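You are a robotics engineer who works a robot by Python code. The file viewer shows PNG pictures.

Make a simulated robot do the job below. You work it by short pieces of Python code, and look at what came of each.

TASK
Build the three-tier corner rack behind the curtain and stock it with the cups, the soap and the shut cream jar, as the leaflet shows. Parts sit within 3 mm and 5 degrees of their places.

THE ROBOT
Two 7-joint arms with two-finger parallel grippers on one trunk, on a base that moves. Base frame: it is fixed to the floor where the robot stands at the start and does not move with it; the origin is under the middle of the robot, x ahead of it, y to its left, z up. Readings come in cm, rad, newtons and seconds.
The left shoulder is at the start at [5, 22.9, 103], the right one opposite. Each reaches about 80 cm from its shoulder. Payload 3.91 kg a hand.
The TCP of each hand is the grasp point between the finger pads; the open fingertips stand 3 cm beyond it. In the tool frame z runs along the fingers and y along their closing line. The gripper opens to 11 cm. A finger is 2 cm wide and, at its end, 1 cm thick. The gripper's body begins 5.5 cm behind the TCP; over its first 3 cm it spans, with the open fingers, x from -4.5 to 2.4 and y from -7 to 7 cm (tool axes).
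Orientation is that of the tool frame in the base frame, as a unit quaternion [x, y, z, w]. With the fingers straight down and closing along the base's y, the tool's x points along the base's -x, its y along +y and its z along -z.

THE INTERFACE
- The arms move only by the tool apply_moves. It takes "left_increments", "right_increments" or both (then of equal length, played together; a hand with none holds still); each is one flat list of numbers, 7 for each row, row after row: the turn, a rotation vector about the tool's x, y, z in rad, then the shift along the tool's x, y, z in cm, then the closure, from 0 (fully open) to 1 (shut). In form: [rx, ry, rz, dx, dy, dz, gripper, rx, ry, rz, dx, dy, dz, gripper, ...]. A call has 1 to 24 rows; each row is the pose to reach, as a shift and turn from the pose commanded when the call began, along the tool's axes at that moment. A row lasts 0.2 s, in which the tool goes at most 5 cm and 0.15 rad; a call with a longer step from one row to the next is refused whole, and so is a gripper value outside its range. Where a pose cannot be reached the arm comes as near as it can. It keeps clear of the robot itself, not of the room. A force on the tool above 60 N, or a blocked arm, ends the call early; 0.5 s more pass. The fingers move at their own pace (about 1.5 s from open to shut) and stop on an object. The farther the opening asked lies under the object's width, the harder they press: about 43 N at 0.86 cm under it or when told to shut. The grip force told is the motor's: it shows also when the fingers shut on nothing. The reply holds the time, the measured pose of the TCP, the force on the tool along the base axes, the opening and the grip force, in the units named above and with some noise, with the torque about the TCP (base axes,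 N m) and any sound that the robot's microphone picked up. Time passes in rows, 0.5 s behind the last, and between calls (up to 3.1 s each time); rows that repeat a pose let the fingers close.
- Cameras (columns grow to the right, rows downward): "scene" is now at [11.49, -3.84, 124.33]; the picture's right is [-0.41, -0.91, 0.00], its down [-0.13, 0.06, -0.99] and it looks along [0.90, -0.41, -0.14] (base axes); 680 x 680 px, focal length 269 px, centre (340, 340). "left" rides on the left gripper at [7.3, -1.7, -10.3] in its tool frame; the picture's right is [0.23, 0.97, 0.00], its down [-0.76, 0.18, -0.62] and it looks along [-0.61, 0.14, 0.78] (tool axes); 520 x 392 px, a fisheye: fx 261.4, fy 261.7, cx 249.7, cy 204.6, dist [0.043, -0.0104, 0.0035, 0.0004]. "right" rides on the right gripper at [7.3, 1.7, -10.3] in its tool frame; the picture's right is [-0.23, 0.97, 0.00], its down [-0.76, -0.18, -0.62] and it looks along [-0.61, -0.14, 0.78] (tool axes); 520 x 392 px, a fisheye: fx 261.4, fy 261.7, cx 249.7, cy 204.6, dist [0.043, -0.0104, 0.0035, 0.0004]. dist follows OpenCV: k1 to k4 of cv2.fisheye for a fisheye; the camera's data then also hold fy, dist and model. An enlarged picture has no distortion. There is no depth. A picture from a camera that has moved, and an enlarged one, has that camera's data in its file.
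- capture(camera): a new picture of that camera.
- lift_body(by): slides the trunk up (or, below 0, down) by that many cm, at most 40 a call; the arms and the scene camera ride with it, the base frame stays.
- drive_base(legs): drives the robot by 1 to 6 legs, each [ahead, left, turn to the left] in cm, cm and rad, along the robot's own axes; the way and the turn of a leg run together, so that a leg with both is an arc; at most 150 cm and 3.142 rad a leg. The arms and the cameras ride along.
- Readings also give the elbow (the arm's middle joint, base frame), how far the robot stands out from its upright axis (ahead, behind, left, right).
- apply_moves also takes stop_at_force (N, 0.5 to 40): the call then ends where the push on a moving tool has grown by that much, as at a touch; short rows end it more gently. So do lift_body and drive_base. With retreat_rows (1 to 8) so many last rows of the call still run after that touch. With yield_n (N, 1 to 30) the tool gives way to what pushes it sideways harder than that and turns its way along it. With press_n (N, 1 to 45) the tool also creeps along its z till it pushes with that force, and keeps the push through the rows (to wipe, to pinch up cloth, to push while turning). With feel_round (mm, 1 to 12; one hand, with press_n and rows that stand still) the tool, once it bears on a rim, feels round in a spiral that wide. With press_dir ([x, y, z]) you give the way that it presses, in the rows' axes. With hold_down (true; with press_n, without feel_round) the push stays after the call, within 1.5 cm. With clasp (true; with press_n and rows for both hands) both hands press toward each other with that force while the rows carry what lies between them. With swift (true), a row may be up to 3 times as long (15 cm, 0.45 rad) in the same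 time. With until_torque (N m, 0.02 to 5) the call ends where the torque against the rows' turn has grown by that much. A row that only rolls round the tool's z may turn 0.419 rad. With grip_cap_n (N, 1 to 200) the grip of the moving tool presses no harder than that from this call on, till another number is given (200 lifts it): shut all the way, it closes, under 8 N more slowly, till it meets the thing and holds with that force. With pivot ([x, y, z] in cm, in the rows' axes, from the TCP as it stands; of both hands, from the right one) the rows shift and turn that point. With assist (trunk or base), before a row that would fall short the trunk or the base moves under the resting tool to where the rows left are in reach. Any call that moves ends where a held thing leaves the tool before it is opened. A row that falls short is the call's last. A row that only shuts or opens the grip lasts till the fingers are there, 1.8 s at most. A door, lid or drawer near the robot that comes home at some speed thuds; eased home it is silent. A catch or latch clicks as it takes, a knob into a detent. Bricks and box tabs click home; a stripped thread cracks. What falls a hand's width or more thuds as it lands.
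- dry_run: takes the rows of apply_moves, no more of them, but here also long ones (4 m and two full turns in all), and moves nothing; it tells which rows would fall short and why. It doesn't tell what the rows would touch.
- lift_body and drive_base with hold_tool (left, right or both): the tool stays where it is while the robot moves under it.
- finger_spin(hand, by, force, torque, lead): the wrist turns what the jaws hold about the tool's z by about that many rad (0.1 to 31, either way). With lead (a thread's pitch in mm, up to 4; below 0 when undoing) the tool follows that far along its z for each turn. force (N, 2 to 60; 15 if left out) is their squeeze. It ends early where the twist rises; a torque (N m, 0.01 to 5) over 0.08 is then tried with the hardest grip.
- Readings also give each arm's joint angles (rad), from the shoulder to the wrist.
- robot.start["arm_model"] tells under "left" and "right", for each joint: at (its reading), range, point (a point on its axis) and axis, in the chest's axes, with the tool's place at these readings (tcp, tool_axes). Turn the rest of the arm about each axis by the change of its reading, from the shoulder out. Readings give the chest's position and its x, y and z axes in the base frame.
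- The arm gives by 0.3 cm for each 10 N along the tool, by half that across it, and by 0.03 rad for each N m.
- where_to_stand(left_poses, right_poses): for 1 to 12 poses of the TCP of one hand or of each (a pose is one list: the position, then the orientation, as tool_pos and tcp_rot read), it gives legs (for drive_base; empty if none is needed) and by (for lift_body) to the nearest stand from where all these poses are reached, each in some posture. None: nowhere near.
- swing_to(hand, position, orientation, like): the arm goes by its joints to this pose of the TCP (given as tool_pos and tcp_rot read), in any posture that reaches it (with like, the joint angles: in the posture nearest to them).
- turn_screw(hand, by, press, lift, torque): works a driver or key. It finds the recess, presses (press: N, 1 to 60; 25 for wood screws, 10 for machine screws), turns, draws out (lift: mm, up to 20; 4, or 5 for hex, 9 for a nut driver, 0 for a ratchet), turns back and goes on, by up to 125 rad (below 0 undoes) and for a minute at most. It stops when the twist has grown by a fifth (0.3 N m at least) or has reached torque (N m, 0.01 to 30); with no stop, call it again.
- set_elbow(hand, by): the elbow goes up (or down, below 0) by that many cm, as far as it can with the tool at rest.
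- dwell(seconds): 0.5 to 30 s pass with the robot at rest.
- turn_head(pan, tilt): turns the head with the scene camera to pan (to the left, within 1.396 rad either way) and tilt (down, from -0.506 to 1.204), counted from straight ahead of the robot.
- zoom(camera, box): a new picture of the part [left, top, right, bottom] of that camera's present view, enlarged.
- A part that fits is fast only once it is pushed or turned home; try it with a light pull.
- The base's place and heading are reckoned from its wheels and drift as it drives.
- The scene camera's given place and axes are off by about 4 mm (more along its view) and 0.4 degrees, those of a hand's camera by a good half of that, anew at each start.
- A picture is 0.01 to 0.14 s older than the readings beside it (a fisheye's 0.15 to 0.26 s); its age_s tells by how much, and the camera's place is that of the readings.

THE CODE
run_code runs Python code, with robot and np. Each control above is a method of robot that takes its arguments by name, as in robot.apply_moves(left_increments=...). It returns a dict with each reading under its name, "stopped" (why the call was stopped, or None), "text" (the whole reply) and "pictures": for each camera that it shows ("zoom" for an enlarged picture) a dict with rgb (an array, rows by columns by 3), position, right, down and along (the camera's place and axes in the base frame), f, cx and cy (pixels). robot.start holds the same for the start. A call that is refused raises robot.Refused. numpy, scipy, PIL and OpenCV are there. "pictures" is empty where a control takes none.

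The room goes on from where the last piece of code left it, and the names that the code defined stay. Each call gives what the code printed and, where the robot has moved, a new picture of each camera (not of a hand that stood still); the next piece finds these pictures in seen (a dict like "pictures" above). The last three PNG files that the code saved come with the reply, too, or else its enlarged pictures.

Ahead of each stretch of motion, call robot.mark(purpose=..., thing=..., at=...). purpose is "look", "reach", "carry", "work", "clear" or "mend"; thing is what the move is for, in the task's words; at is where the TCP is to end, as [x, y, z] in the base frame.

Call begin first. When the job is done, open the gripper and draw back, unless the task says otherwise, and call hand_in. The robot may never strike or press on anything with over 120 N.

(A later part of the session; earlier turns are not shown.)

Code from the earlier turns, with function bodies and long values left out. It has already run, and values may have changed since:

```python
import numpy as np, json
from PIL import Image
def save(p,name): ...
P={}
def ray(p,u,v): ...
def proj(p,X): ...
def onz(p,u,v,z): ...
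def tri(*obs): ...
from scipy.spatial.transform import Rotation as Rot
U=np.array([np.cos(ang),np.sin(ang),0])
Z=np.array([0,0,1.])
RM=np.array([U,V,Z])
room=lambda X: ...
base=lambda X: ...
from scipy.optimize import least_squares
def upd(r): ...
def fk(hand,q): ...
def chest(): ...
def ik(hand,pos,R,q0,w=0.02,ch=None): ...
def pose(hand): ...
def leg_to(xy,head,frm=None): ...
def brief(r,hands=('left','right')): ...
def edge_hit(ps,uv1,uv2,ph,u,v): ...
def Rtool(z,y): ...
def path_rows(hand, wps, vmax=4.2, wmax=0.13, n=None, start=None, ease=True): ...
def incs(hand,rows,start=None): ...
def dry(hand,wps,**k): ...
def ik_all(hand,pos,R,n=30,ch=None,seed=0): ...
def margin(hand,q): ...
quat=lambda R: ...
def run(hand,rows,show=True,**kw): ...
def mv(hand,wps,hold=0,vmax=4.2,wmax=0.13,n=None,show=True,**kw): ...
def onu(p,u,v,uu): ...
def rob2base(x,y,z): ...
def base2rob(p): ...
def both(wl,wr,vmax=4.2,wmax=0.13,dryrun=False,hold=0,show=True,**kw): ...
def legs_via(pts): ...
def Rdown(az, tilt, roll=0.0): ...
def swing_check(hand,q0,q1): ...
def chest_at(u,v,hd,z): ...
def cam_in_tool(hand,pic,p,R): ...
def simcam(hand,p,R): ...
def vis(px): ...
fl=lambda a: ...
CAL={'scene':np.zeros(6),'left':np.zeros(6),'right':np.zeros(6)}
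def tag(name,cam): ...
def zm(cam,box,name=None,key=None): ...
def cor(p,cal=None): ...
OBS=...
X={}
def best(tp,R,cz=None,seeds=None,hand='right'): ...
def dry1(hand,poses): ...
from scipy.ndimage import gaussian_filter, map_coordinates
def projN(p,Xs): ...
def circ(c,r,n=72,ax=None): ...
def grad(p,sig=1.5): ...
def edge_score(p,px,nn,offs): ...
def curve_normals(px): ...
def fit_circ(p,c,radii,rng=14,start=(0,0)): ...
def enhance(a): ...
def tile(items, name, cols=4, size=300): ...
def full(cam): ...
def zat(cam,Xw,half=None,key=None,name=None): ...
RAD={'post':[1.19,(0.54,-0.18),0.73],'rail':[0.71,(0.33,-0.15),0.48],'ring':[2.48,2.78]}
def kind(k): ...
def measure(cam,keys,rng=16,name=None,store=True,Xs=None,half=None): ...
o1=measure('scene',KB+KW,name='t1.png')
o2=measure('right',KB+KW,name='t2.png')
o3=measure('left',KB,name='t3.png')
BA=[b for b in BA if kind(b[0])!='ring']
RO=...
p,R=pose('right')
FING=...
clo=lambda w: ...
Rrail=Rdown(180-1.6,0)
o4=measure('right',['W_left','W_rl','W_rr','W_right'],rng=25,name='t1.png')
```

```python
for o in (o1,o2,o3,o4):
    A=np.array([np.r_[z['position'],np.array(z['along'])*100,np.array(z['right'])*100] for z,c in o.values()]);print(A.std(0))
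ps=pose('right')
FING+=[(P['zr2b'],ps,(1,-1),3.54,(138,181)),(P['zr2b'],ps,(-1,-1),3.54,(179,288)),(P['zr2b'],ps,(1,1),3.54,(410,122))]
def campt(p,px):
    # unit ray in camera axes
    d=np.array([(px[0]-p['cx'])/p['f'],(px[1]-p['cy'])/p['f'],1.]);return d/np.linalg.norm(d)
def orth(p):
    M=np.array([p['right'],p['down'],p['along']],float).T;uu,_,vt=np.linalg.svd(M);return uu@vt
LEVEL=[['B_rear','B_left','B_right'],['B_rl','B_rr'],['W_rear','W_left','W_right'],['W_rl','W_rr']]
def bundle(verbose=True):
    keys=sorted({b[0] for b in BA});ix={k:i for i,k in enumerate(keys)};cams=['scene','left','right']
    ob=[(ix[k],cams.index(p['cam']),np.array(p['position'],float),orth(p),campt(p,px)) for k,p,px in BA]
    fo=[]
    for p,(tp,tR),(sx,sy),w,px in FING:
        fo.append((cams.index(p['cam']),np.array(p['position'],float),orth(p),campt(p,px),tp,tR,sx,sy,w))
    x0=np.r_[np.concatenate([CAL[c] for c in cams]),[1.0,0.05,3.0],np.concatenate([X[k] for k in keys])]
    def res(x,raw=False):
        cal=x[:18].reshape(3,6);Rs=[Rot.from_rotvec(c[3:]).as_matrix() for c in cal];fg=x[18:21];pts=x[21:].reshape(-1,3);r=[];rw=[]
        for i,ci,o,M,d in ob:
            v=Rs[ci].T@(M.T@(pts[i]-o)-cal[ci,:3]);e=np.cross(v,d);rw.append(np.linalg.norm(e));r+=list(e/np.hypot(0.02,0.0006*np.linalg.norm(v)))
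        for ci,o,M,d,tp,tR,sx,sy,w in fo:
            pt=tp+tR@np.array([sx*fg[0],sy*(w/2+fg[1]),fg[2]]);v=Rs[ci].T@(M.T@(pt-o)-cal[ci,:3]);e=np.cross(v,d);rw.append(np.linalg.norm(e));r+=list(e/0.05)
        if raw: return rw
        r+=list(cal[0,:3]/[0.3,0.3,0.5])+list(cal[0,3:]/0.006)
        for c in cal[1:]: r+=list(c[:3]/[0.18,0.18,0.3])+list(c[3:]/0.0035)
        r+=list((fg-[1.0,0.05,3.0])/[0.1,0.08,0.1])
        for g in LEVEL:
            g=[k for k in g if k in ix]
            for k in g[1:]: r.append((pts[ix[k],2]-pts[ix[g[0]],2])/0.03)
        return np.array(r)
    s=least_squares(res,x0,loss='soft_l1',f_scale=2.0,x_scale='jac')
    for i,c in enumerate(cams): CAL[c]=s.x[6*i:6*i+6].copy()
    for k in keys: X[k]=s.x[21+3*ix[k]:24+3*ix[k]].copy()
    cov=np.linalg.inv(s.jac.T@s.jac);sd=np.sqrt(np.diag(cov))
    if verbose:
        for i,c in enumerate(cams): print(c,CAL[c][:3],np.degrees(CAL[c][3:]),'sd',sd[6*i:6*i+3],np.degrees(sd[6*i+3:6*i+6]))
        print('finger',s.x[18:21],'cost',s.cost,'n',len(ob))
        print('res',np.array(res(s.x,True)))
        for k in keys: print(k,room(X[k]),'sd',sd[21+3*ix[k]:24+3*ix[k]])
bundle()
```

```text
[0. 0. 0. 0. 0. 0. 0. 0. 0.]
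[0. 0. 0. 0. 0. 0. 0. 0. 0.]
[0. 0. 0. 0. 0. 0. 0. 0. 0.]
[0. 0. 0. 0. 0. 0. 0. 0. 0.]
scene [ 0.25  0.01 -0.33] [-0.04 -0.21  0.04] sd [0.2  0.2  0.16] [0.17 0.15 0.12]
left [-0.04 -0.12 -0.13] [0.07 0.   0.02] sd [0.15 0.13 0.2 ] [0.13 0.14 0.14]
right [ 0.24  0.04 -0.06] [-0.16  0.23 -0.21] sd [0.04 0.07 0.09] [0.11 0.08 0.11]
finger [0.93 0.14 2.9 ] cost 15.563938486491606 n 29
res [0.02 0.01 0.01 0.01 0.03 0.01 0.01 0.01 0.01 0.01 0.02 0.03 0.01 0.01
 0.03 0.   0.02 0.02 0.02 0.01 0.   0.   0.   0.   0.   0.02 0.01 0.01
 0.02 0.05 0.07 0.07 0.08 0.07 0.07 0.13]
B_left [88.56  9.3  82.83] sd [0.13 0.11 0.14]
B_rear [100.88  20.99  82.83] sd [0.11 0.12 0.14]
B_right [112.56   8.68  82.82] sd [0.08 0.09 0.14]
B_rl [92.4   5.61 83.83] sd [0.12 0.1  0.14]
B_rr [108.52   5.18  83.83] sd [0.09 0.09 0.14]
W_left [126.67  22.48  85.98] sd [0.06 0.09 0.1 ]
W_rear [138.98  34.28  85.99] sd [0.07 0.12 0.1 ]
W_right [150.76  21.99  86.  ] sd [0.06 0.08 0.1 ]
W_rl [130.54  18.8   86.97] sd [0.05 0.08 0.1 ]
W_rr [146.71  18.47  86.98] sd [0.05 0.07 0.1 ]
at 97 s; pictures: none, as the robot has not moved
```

```python
for k,o in {**RO,**{k:v for k,v in OBS.items() if k not in {b[0] for b in BA}}}.items():
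    x,e=tri(*[(cor(P[n]),u,v) for n,u,v in o]);X[k]=x;print(k,room(x),e)
HS=8.07
def rail_arc(par,ts):
    u0,v0,yaw,h,sag=par[:5];Rr=(HS**2+sag**2)/(2*sag);a=np.arcsin(HS/Rr)*ts
    lx=Rr*np.sin(a);ly=(Rr-sag)-Rr*np.cos(a);c,s=np.cos(yaw),np.sin(yaw)
    return np.array([base([u0+c*x-s*y,v0+s*x+c*y,h]) for x,y in zip(lx,ly)])
def tube_obs(p,pts,rad,rng=10):
    # centre-line points of a tube, by its two outlines
    pc=cor(p);px=projN(pc,pts);t=np.gradient(px,axis=0);t/=np.linalg.norm(t,axis=1)[:,None];n=np.c_[t[:,1],-t[:,0]]
    T=np.gradient(pts,axis=0);g=grad(p);out=[];H,W=p['rgb'].shape[:2]
    for i in range(len(pts)):
        if not(15<px[i,0]<W-15 and 15<px[i,1]<H-15): continue
        w=np.cross(T[i],pts[i]-pc['position']);w/=np.linalg.norm(w)
        e=(projN(pc,np.array([pts[i]+rad*w,pts[i]-rad*w]))-px[i])@n[i]
        offs=np.arange(-rng,rng,0.25);sc=0
        for ee in e:
            s=0
            for al in(-3,0,3):
                q=px[i]+al*t[i]+np.outer(offs+ee,n[i])
                s=s+sum((map_coordinates(gx,q.T[::-1],order=1)*n[i,0]+map_coordinates(gy,q.T[::-1],order=1)*n[i,1])**2 for gx,gy in g)
            sc=sc+s**0.25
        out.append((i,px[i]+offs[np.argmax(sc)]*n[i],n[i]))
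    return out
def fit_rail(par,views,rad=0.29,name=None):
    par=np.array(par,float)
    for it,rng in enumerate((16,5)):
        ob=[]
        for p,t0,t1 in views:
            ts=np.linspace(t0,t1,25);ob.append((cor(p),ts,tube_obs(p,rail_arc(par,ts),rad,rng)))
        p0=par.copy()
        def res(x):
            r=[]
            for pc,ts,o in ob:
                px=projN(pc,rail_arc(x,ts));r+=[(px[i]-q)@n for i,q,n in o]
            return np.r_[r,(x[0]-p0[0])/0.05]
        s=least_squares(res,par,loss='soft_l1');par=s.x
    print('rail',par[:2],np.degrees(par[2]),par[3:],'rms px',np.median(np.abs(s.fun)))
    if name: tile([(v[0],np.array(v[0]['rgb'].shape[:2])/2,v[0]['rgb'].shape[0]/2,[projN(pc,rail_arc(par,ts)),np.array([q for i,q,n in o])],'') for v,(pc,ts,o) in zip(views,ob)],name,cols=2,size=500)
    return par
pr1=fit_rail([133.05,2.45,np.radians(-1.3),84.7,1.75],[(P['zr_s'],-.85,.85),(P['zr_r'],-.85,.85),(P['zr2a'],-.85,0.2),(P['zr2b'],-0.2,.85)],name='t1.png')
print(room(rail_arc(pr1,np.array([0.]))[0]))
```

```text
R3L [125.37  11.48  84.59] [0.03, 0.03]
R3R [141.52  11.28  84.06] [0.07, 0.07]
R2L [125.24   7.02  84.5 ] [0.01, 0.01]
R2R [141.36   6.75  84.29] [0.04, 0.04]
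R1L [125.1    2.48  84.44] [0.03, 0.03]
R1R [141.15   2.16  84.42] [0.03, 0.03]
H3L [125.27  11.64  82.22] [0.02, 0.02]
H3R [141.56  11.39  81.96] [0.01, 0.01]
H2L [125.15   7.09  82.26] [0.01, 0.01]
H2R [141.39   6.84  82.11] [0.04, 0.04]
H1R [141.23   2.22  82.19] [0.03, 0.03]
R1M [132.92   0.73  83.73] [0.34, 0.34]
B_cl [96.96 10.85 82.2 ] [0.1, 0.07, 0.05]
B_cr [104.19  10.75  82.18] [0.06, 0.04, 0.07]
B_apex [101.01  23.44  82.91] [0.04, 0.04, 0.03]
W_apex [139.11  36.59  86.27] [0.06, 0.06]
W_fTL [133.93  27.52  85.45] [0.05, 0.05]
W_fTR [143.79  27.47  85.25] [0.02, 0.02]
W_fBL [133.85  21.21  85.23] [0.09, 0.09]
W_fBR [143.63  21.03  85.24] [0.07, 0.07]
L3 [159.37  33.05  93.97] [0.07, 0.07]
L2 [159.2   27.02  94.02] [0.07, 0.07]
L1 [159.04  21.01  94.04] [0.06, 0.06]
S3 [164.83  32.85  89.53] [0.06, 0.06]
S2 [164.66  26.81  89.63] [0.05, 0.05]
S1 [164.48  20.8   89.68] [0.03, 0.03]
rail [133.05   2.27] -1.444960631792693 [84.83  1.67] rms px 1.4936235346756033
[133.01   0.6   84.83]
at 97 s; pictures: t1.png
```

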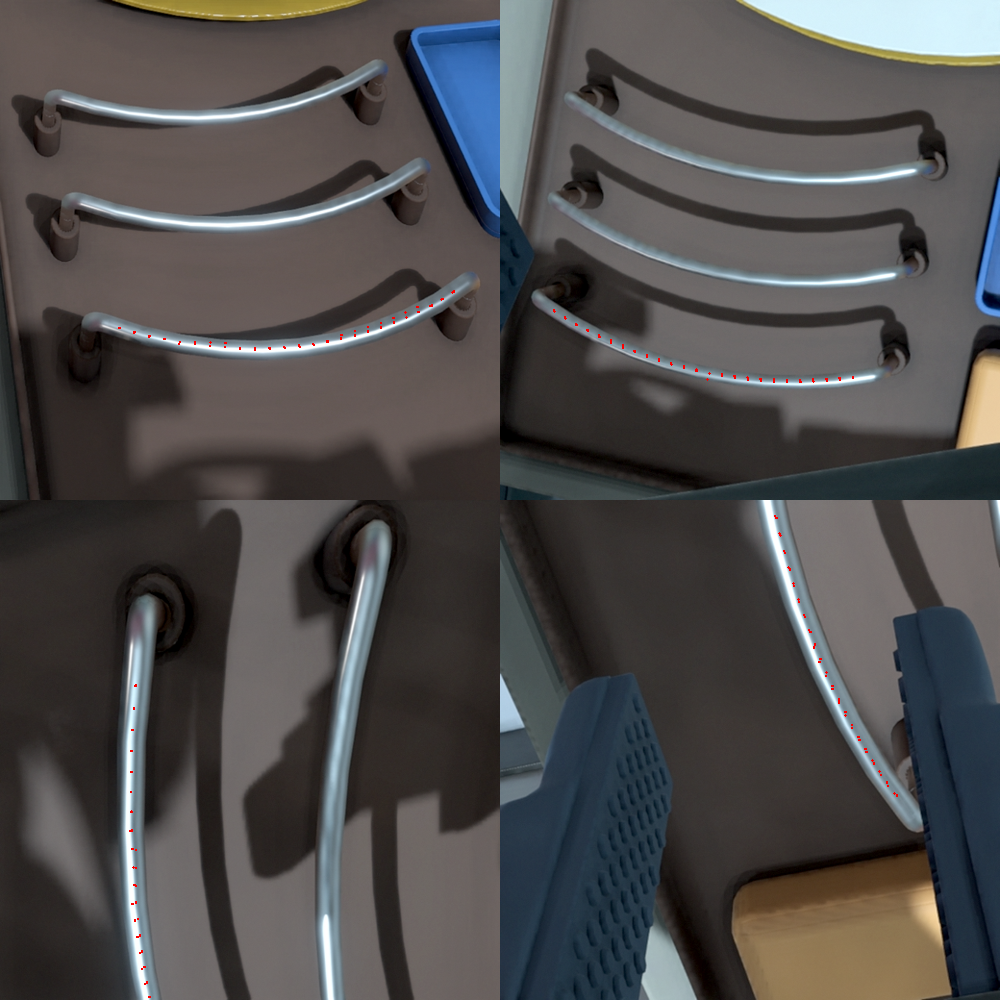

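```python
Rrail=Rdown(180-1.4,0)
gp=base([133.08,0.62,86.3])
rows=path_rows('right',[(gp,Rrail,clo(2.2))],vmax=3)
rows+=[rows[-1],(gp,Rrail,1.0)]
r=run('right',rows)
GRIP=dict(pose=pose('right'))
full('right');zm('right',[200,0,310,110],'z1.png','zg1');zm('right',[190,90,320,220],'z2.png','zg2')
```

```text
t 99.6 stopped: None | base [101.99, -61.72, 1.285] chest z 123.0
  right pos [128.2, -34.98, 86.28] room [132.89   0.55  86.28] q [0.139, 0.99, 0.001, 0.0] F [1.3, 2.9, 0.9] T [0.05, 0.01, 0.58] w 0.46 gf 43.3 
     j [0.688, 0.831, -1.196, 2.107, -2.217, 1.58, -0.419] elbow [159.8  -13.56 106.26]
  >> right joints allow a turn about the tool's z of: [3.84, -2.793]
at 100 s; pictures: scene, right, z1.png, z2.png
```

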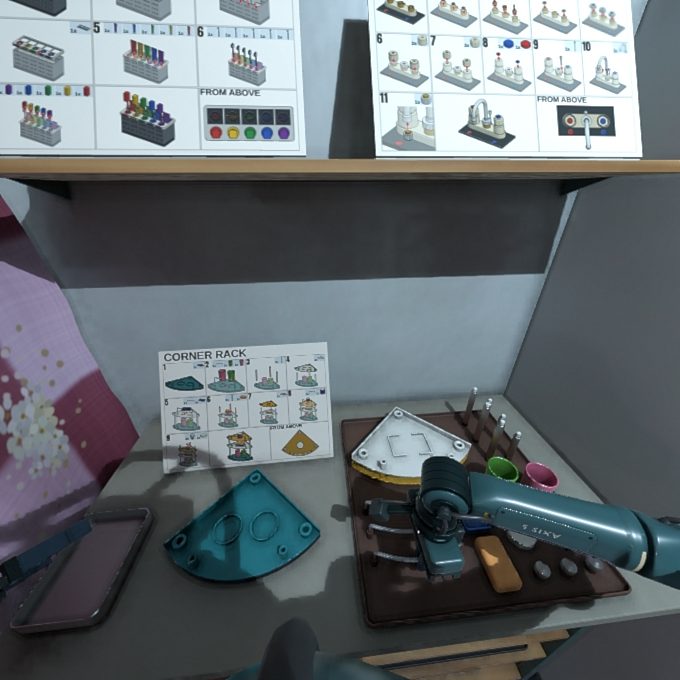

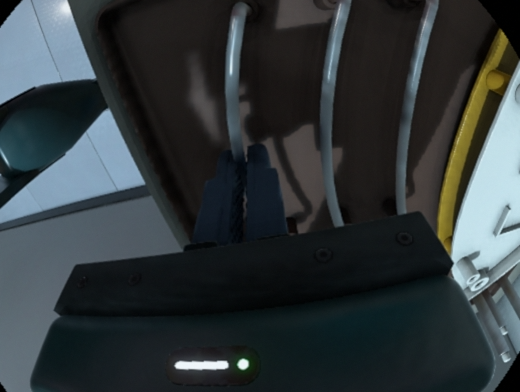

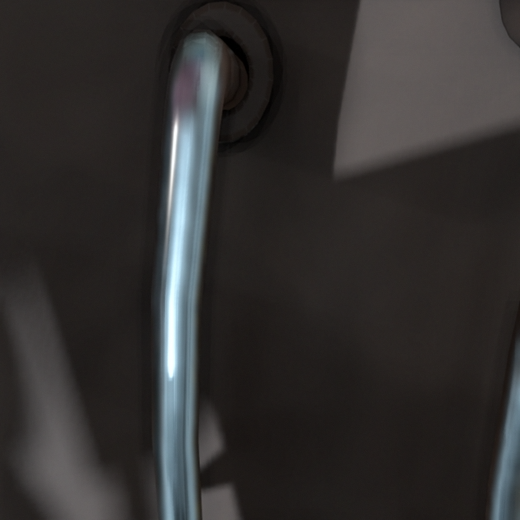

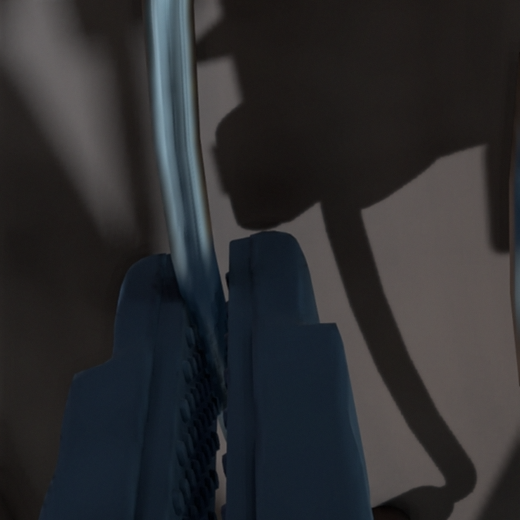

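```python
def rotz(deg): return Rot.from_rotvec([0,0,np.radians(deg)]).as_matrix()
p,R=pose('right')
mid=(X['B_rl']+X['B_rr'])/2
hov=mid+base([-0.1,-1.7,0]);hov[2]=91.6
robot.mark(purpose="carry", thing="rail", at=fl(hov-[0,0,3.3]))
R1=rotz(0.8)@R
rows=[(p+[0,0,0.3],R1,1.0),(p+[0,0,1.2],R1,1.0),(p+[0,0,2.6],R1,1.0)]
rows+=path_rows('right',[(p+[0,0,6.5]-2*U,R1,1.0),(hov+[0,0,1.5]+6*U,R1,1.0),(hov,R1,1.0)],start=(p+[0,0,2.6],R1))
r=run('right',rows)
```

```text
t 102.6 stopped: None | base [101.99, -61.73, 1.285] chest z 123.25
  right pos [98.01, -22.79, 91.56] room [100.54   4.23  91.56] q [0.143, 0.99, 0.0, 0.0] F [0.8, 0.0, -1.3] T [0.02, -0.01, -0.01] w 0.45 gf 43.1 
     j [1.082, -0.201, -1.454, 1.325, -2.091, 1.649, -0.098] elbow [130.    -1.1  109.54]
  >> right joints allow a turn about the tool's z of: [3.142, -2.967]
at 103 s; pictures: scene, right
```

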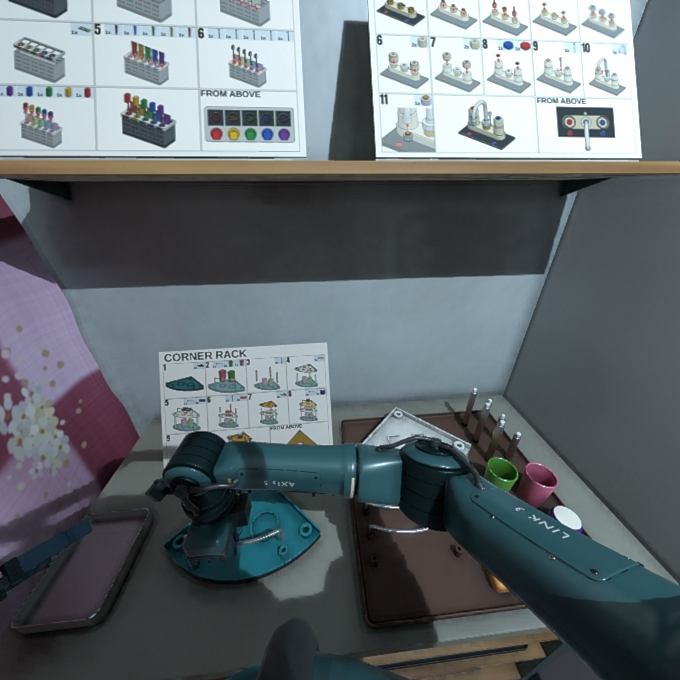

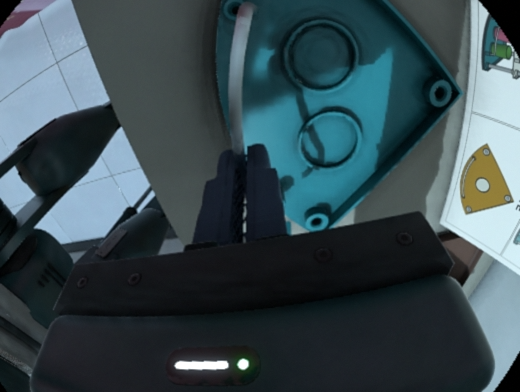

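```python
o5=measure('right',['B_rear','B_right'],rng=16,name='t1.png')
full('left');full('scene')
zat('left',X['B_rl']+[0,0,2],50,'zl1');zat('left',X['B_rr']+[0,0,2],43,'zl2');zat('right',X['B_rl']+[0,0,2],43,'zr1');zat('scene',X['B_rr']+[0,0,2],56,'zs2');zat('scene',X['B_rl']+[0,0,2],56,'zs1')
def sheet(keys,name,enh=True):
    ims=[P[k]['rgb'] for k in keys];H=max(i.shape[0] for i in ims);W=Image.new('RGB',(sum(i.shape[1] for i in ims),H));x=0
    for i in ims: W.paste(Image.fromarray(enhance(i) if enh else i),(x,0));x+=i.shape[1]
    W.save(name)
sheet(['zl1','zl2','zr1'],'t2.png');sheet(['zs1','zs2'],'t3.png')
```

```text
at 103 s; pictures: t1.png, t2.png, t3.png
```

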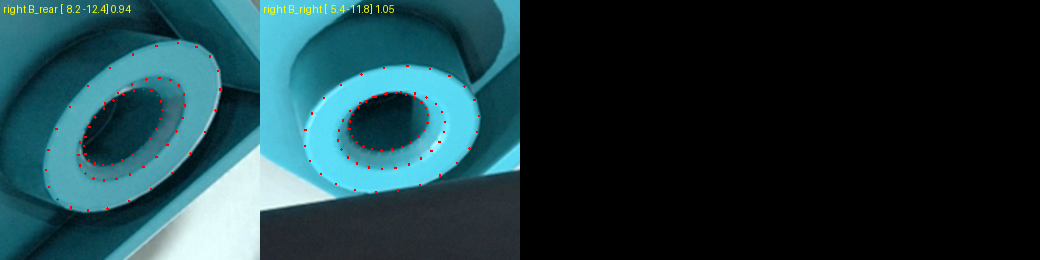

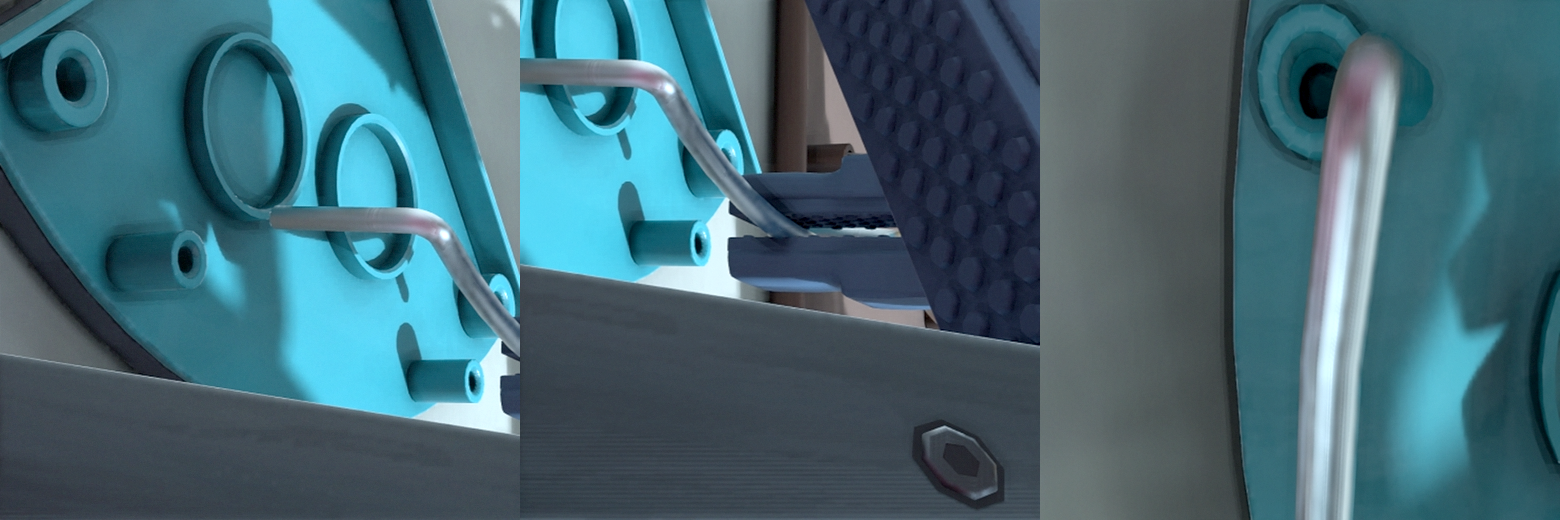

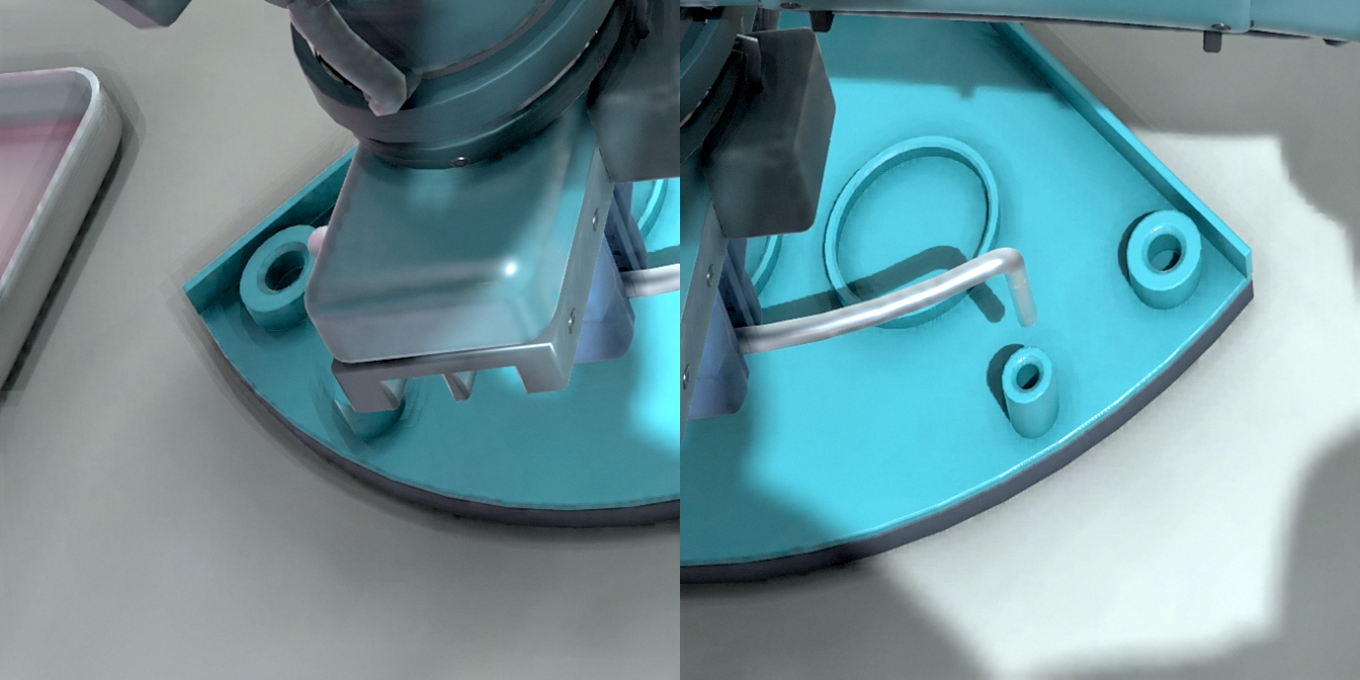

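```python
def addobs(k,pk,rng=20,start=(0,0)):
    z=P[pk];c,o,s,cv=fit_circ(z,X[k],RAD[kind(k)],rng=rng,start=start);BA.append((k,z,c));return (z,c,max(30,0.75*np.ptp(np.vstack(cv),axis=0).max()),[a[::3] for a in cv],'%s %s %.2f'%(k,o.round(1),s))
it=[addobs('B_rl','zr1'),addobs('B_rl','zl1'),addobs('B_rr','zl2'),addobs('B_left','zl1'),addobs('B_rr','zs2'),addobs('B_right','zs2')]
tile(it,'t1.png',cols=6,size=200)
bundle()
zm('right',[190,60,310,180],None,'zr3')
SAG=1.67
def rail_local(ts):
    Rr=(HS**2+SAG**2)/(2*SAG);a=np.arcsin(HS/Rr)*ts;return np.c_[Rr*np.sin(a),(Rr-SAG)-Rr*np.cos(a),0*a]
def leg_local(s,z0=-0.8,z1=-3.9,n=10): return np.c_[np.full(n,s*HS),np.zeros(n),np.linspace(z0,z1,n)]
def place(x,loc): return base(x[:3])+(RM.T@Rot.from_rotvec(x[3:6]).as_matrix()@np.atleast_2d(loc).T).T
def fit_tubes(x,segs,tips,rad=0.29,name=None,prior=None,rngs=(18,5)):
    x=np.array(x,float);xi=x.copy()
    for rng in rngs:
        ob=[(cor(P[k]),loc,tube_obs(P[k],place(x,loc),rad,rng)) for k,loc in segs]
        def res(x):
            r=[]
            for pc,loc,o in ob:
                px=projN(pc,place(x,loc));sc=np.linalg.norm(place(x,loc)[0]-pc['position'])/pc['f']/0.02
                r+=[(px[i]-q)@n*sc/np.sqrt(len(o)/4) for i,q,n in o]
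            for k,loc,px in tips:
                pc=cor(P[k]);pt=place(x,loc(x));r+=list((projN(pc,pt)[0]-px)*np.linalg.norm(pt[0]-pc['position'])/pc['f']/0.04)
            return np.r_[r,(x-xi)/(prior if prior is not None else [1,1,1,.1,.1,.1,.5][:len(x)])]
        s=least_squares(res,x,loss='soft_l1');x=s.x
    sd=np.sqrt(np.diag(np.linalg.inv(s.jac.T@s.jac)))
    print('pose',x[:3],np.degrees(x[3:6]),x[6:],'sd',sd[:3],np.degrees(sd[3:6]),'cost',round(s.cost,1))
    if name:
        ks=list(dict.fromkeys(k for k,_ in segs));items=[]
        for k in ks:
            cv=[projN(cor(P[k]),place(x,loc)) for kk,loc in segs if kk==k]+[projN(cor(P[k]),place(x,loc(x))) for kk,loc,_ in tips if kk==k]
            A=np.vstack(cv);H=P[k]['rgb'].shape[0];A=A[(A>0).all(1)&(A<H).all(1)]
            items.append((P[k],(A.max(0)+A.min(0))/2,np.ptp(A,axis=0).max()/2+30,cv,k))
        tile(items,name,cols=3,size=400)
    return x
p,R=pose('right');pr_=room(p)
x0=[pr_[0]+0.1,pr_[1]+1.7,pr_[2]-1.47,0,0,np.radians(-1.0),4.5]
segs=[('zl1',leg_local(-1)),('zl2',rail_local(np.linspace(-.85,-.25,14))),('zr1',rail_local(np.linspace(-.85,-.3,14))),('zr3',rail_local(np.linspace(-.6,-.22,10))),('zs2',rail_local(np.linspace(.25,.85,14))),('zs2',leg_local(1,-1.5,-3.9,6))]
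tips=[('zl1',lambda x:[-HS,0,-x[6]],(276,217)),('zs2',lambda x:[HS,0,-x[6]],(347,319))]
xr=fit_tubes(x0,segs,tips,name='t2.png')
print('tips',room(place(xr,[-HS,0,-xr[6]])[0]),room(place(xr,[HS,0,-xr[6]])[0]))
```

```text
scene [ 0.2  -0.12 -0.59] [ 0.02 -0.2   0.15] sd [0.18 0.19 0.12] [0.17 0.12 0.09]
left [-0.2  -0.27 -0.53] [ 0.13 -0.09  0.05] sd [0.1  0.09 0.16] [0.13 0.13 0.12]
right [ 0.25  0.06 -0.15] [-0.09  0.17 -0.1 ] sd [0.03 0.06 0.09] [0.09 0.05 0.07]
finger [0.94 0.16 2.93] cost 21.470221365291568 n 37
res [0.03 0.01 0.01 0.02 0.01 0.01 0.03 0.01 0.02 0.01 0.03 0.04 0.02 0.03
 0.03 0.01 0.02 0.01 0.02 0.02 0.01 0.01 0.   0.01 0.01 0.02 0.01 0.01
 0.01 0.02 0.02 0.02 0.01 0.01 0.01 0.01 0.02 0.04 0.06 0.09 0.1  0.05
 0.07 0.14]
B_left [88.27  9.43 82.76] sd [0.07 0.05 0.1 ]
B_rear [100.65  21.21  82.75] sd [0.06 0.05 0.09]
B_right [112.4    8.8   82.74] sd [0.06 0.04 0.09]
B_rl [92.13  5.7  83.77] sd [0.06 0.04 0.09]
B_rr [108.34   5.27  83.76] sd [0.06 0.04 0.09]
W_left [126.65  22.57  86.02] sd [0.05 0.08 0.09]
W_rear [139.    34.37  86.03] sd [0.05 0.11 0.09]
W_right [150.78  22.01  86.04] sd [0.05 0.07 0.09]
W_rl [130.53  18.87  87.01] sd [0.04 0.07 0.09]
W_rr [146.72  18.5   87.02] sd [0.04 0.07 0.09]
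pose [100.53   5.91  90.16] [ 3.87  0.89 -3.16] [4.16] sd [0.01 0.02 0.03] [0.29 0.4  0.2 ] cost 34.9
tips [92.41  6.64 86.15] [108.53   5.76  85.87]
at 103 s; pictures: t1.png, t2.png
```

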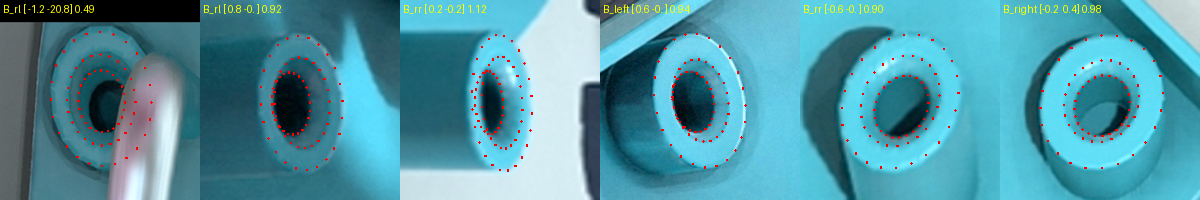

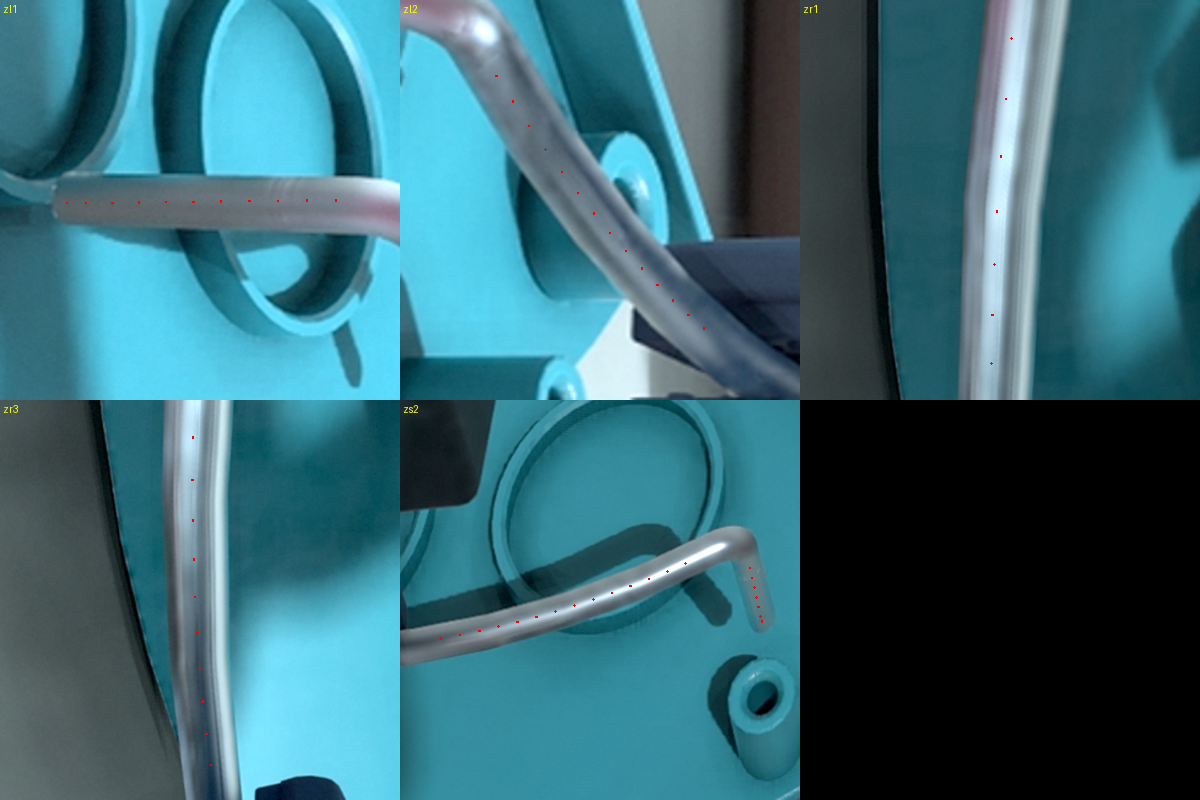

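```python
BA=[b for b in BA if b[1] is not P['zr1']];addobs('B_rl','zr1');bundle(False);print(room(X['B_rl']),room(X['B_rr']))
def retarget(xcur,xdes,hand='right'):
    # TCP pose that takes a held part from pose xcur to xdes (room axes)
    p,R=pose(hand);Rc=RM.T@Rot.from_rotvec(xcur[3:6]).as_matrix();Rd=RM.T@Rot.from_rotvec(xdes[3:6]).as_matrix();D=Rd@Rc.T
    return base(xdes[:3])+D@(p-base(xcur[:3])),D@R
def rail_goal(a,b,gap,L):
    a,b=room(a),room(b);m=(a+b)/2;return np.array([m[0],m[1],m[2]+gap+L,0,0,np.arctan2(b[1]-a[1],b[0]-a[0])])
xd=rail_goal(X['B_rl'],X['B_rr'],0.45,xr[6]);pt,Rt=retarget(xr,xd);print(room(pt))
pb=pose('right')
r=mv('right',[(pt,Rt,1.0)],n=3)
def follow(x,p0,p1):
    D=p1[1]@p0[1].T;y=np.array(x,float);y[:3]=room(p1[0]+D@(base(x[:3])-p0[0]));y[3:6]=Rot.from_matrix(RM@D@RM.T@Rot.from_rotvec(x[3:6]).as_matrix()).as_rotvec();return y
xr=follow(xr,pb,pose('right'));print(xr[:3],np.degrees(xr[3:6]))
for c in('left','right','scene'):full(c)
zat('left',X['B_rl']+[0,0,2],50,'zl1');zat('left',X['B_rr']+[0,0,2],43,'zl2');zat('right',X['B_rl']+[0,0,2],43,'zr1');zat('scene',X['B_rr']+[0,0,2],56,'zs2');zm('right',[190,60,310,180],None,'zr3')
sheet(['zl1','zl2','zs2'],'t1.png')
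xr2=fit_tubes(xr,segs,[],name='t2.png',rngs=(8,4),prior=[.2,.2,.1,.03,.015,.03,.01])
print('tips',room(place(xr2,[-HS,0,-xr[6]])[0]),room(place(xr2,[HS,0,-xr[6]])[0]))
```

```text
[92.12  5.71 83.78] [108.33   5.27  83.76]
[100.26   3.91  89.89]
t 103.7 stopped: None | base [101.99, -61.73, 1.285] chest z 123.25
  right pos [97.73, -23.17, 89.91] room [100.37   3.79  89.91] q [0.127, 0.991, -0.034, 0.002] F [0.2, 0.8, -1.2] T [0.05, 0.04, 0.01] w 0.45 gf 42.6 
     j [1.059, -0.225, -1.459, 1.239, -2.053, 1.634, -0.175] elbow [129.35  -1.32 108.66]
  >> right joints allow a turn about the tool's z of: [3.142, -2.793]
[100.32   5.37  88.4 ] [ 0.04  0.12 -1.33]
pose [100.12   5.41  88.43] [-0.52 -1.36 -1.88] [4.16] sd [0.01 0.02 0.03] [0.34 0.35 0.19] cost 21.5
tips [92.15  5.64 84.08] [108.28   5.11  84.47]
at 104 s; pictures: scene, right, t1.png, t2.png
```

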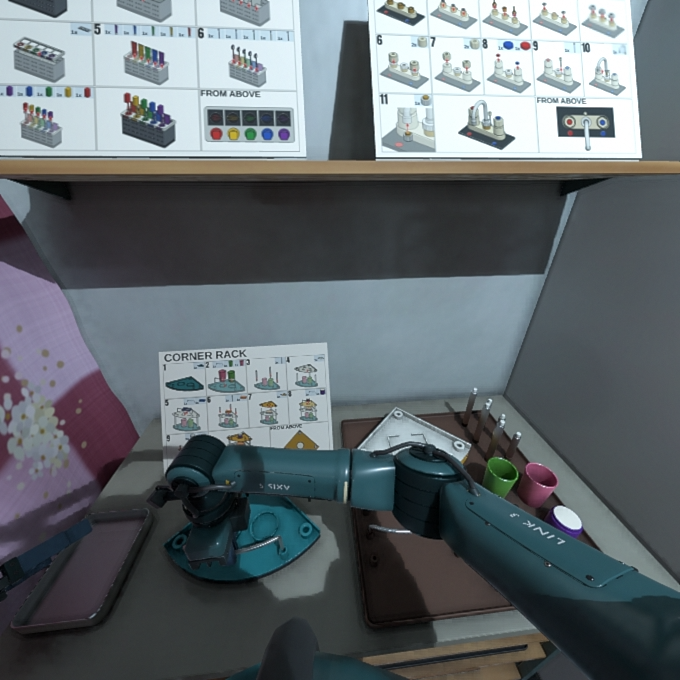

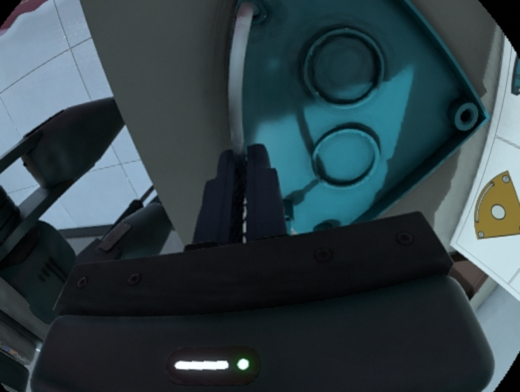

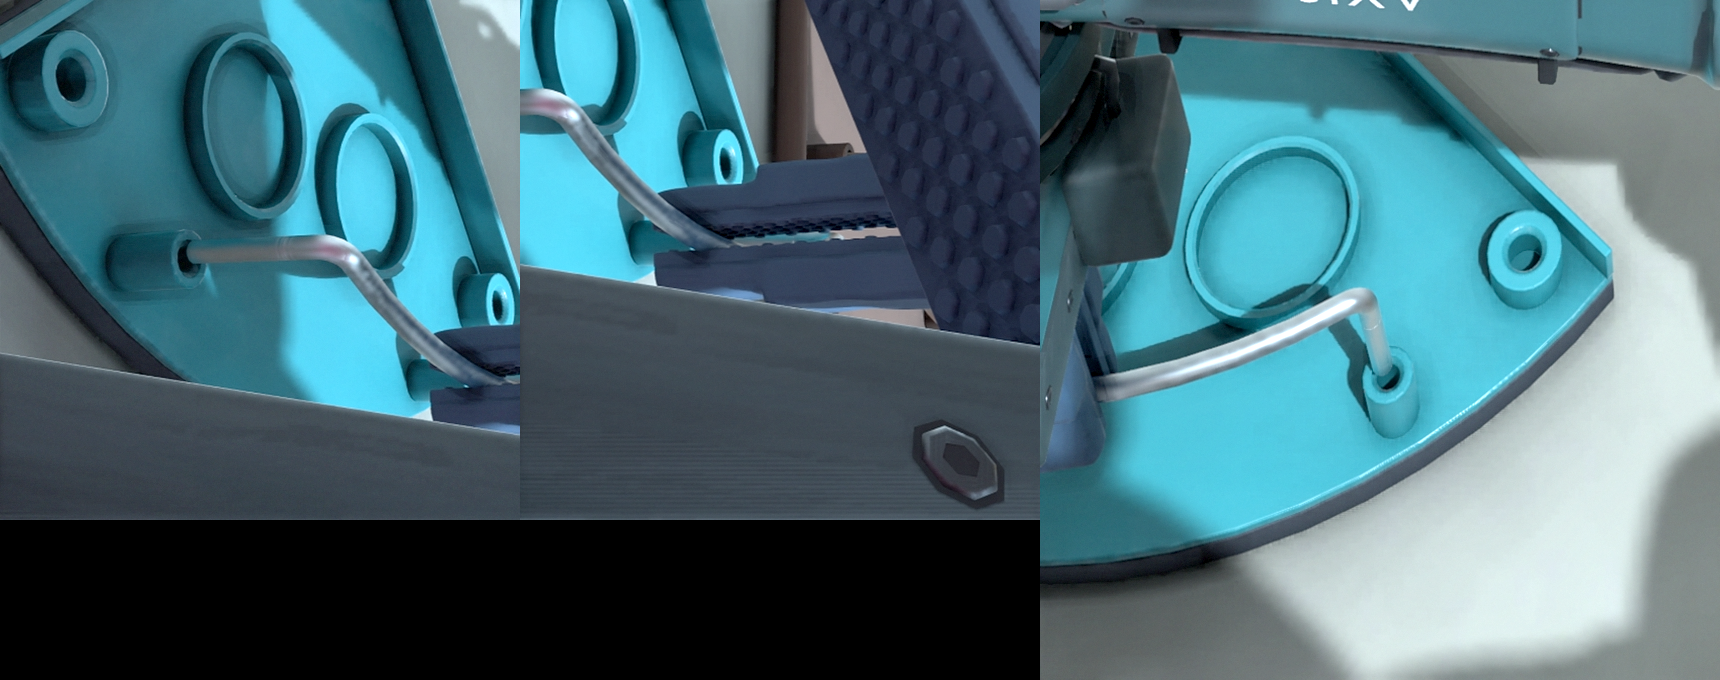

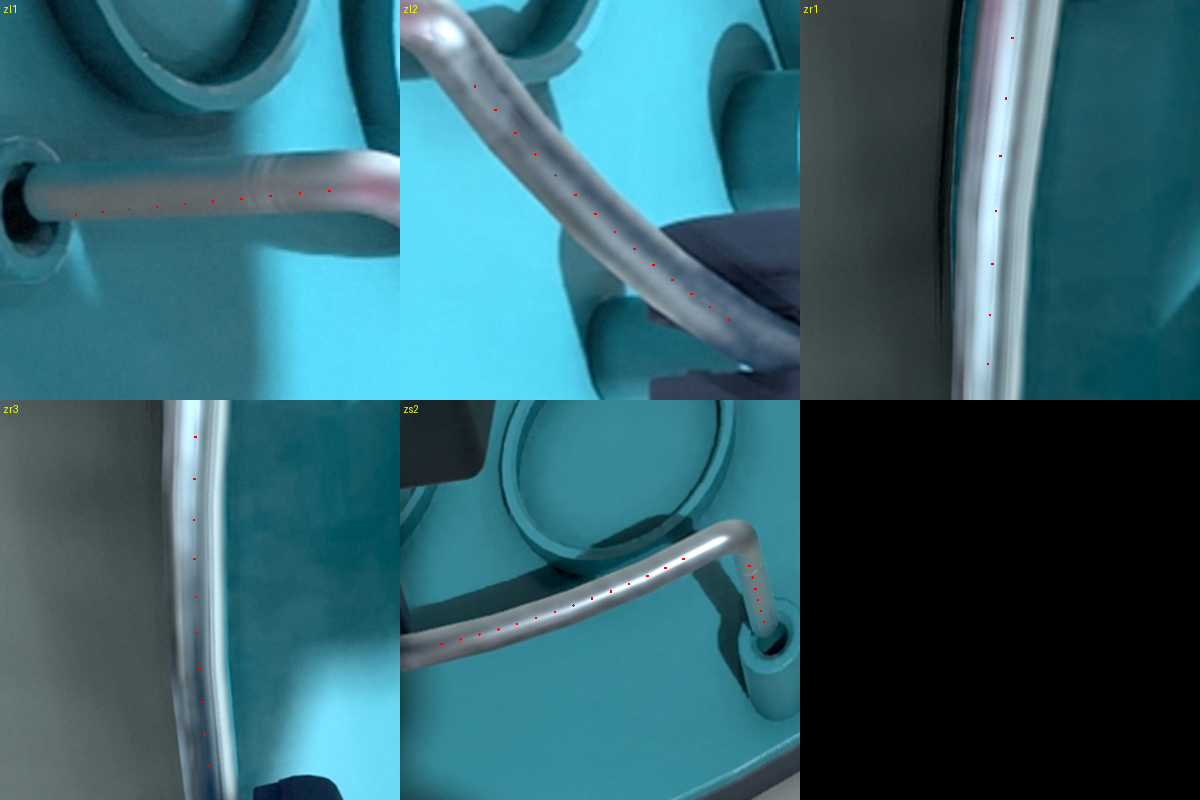

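```python
tips=[('zl1',lambda x:[-HS,0,-x[6]],(195,251.5)),('zl1',lambda x:[-HS,0,-1.75],(287,248.5)),('zs2',lambda x:[HS,0,-x[6]],(343.5,367))]
xr2=fit_tubes(xr,segs[1:],tips,name='t2.png',rngs=(8,4),prior=[.2,.2,.1,.03,.015,.03,.1])
print('tips',room(place(xr2,[-HS,0,-xr2[6]])[0]),room(place(xr2,[HS,0,-xr2[6]])[0]))
tile([(P['zl1'],(200,255),50,[projN(cor(P['zl1']),X['B_rl']+np.outer(np.arange(0,2,.25),Z))],'L'),(P['zs2'],(345,365),40,[projN(cor(P['zs2']),X['B_rr']+np.outer(np.arange(0,3,.25),Z))],'R'),(P['zr1'],(280,80),100,[projN(cor(P['zr1']),X['B_rl']+np.outer(np.arange(0,4.7,.25),Z))],'L')],'t1.png',cols=3,size=400)
```

```text
pose [100.07   5.41  88.49] [ 1.83 -1.5  -2.11] [4.37] sd [0.02 0.02 0.03] [0.5  0.37 0.2 ] cost 22.9
tips [92.13  5.84 83.92] [108.25   5.24  84.33]
at 104 s; pictures: t2.png, t1.png
```

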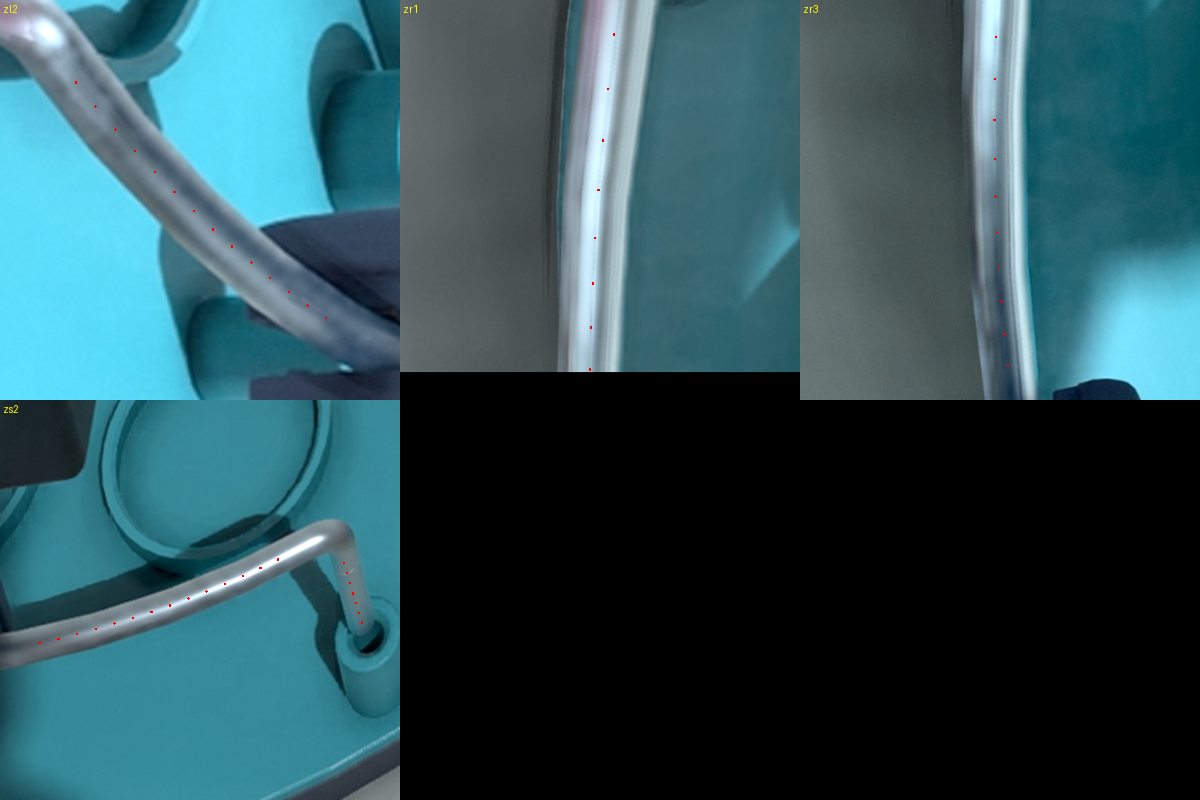

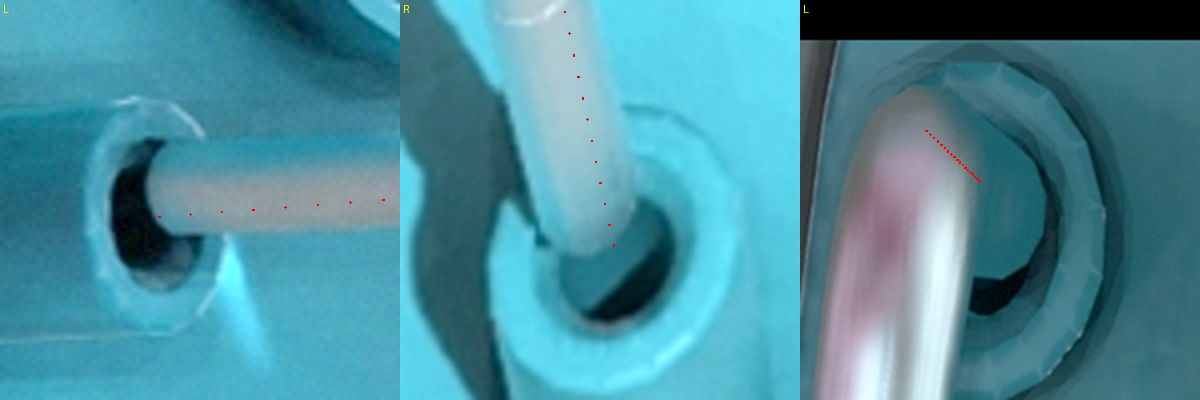

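```python
xc=xr2.copy();xc[3]=np.radians(1.2);xc[4]=np.radians(-0.8);xc[0]=100.13
xd=rail_goal(X['B_rl'],X['B_rr'],0.2,4.3);pt,Rt=retarget(xc,xd)
rows=[(pt,Rt,1.0),(pt,Rt,1.0)]+[(pt-[0,0,d],Rt,1.0) for d in np.arange(0.3,3.1,0.3)]
robot.mark(purpose="work", thing="rail", at=fl(pt-[0,0,2.3]))
print(room(pt))
r=run('right',rows,stop_at_force=12)
for c in('left','right','scene'):full(c)
zat('left',X['B_rl']+[0,0,1],50,'zl1');zat('scene',X['B_rr']+[0,0,1],56,'zs2');sheet(['zl1','zs2'],'t1.png')
```

```text
[100.5    3.91  89.72]
t 105.8 stopped: stopped in row 8 (right hand): the force on the tool changed by as much as was asked; the commanded pose now lies on the row's line, as far along as the tool got | base [101.99, -61.72, 1.285] chest z 123.24
  right pos [97.66, -23.14, 88.92] room [100.29   3.8   88.92] q [0.123, 0.991, -0.043, -0.009] F [-3.0, -0.6, 2.1] T [-0.11, -0.02, -0.19] w 0.45 gf 43.4 
     j [1.044, -0.223, -1.464, 1.213, -2.042, 1.604, -0.206] elbow [129.6   -1.66 108.11]
  >> right joints allow a turn about the tool's z of: [3.491, -2.793]
  >> stopped in row 8 (right hand): the force on the tool changed by as much as was asked; the commanded pose now lies on the row's line, as far along as the tool got
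at 106 s; pictures: scene, right, t1.png
```

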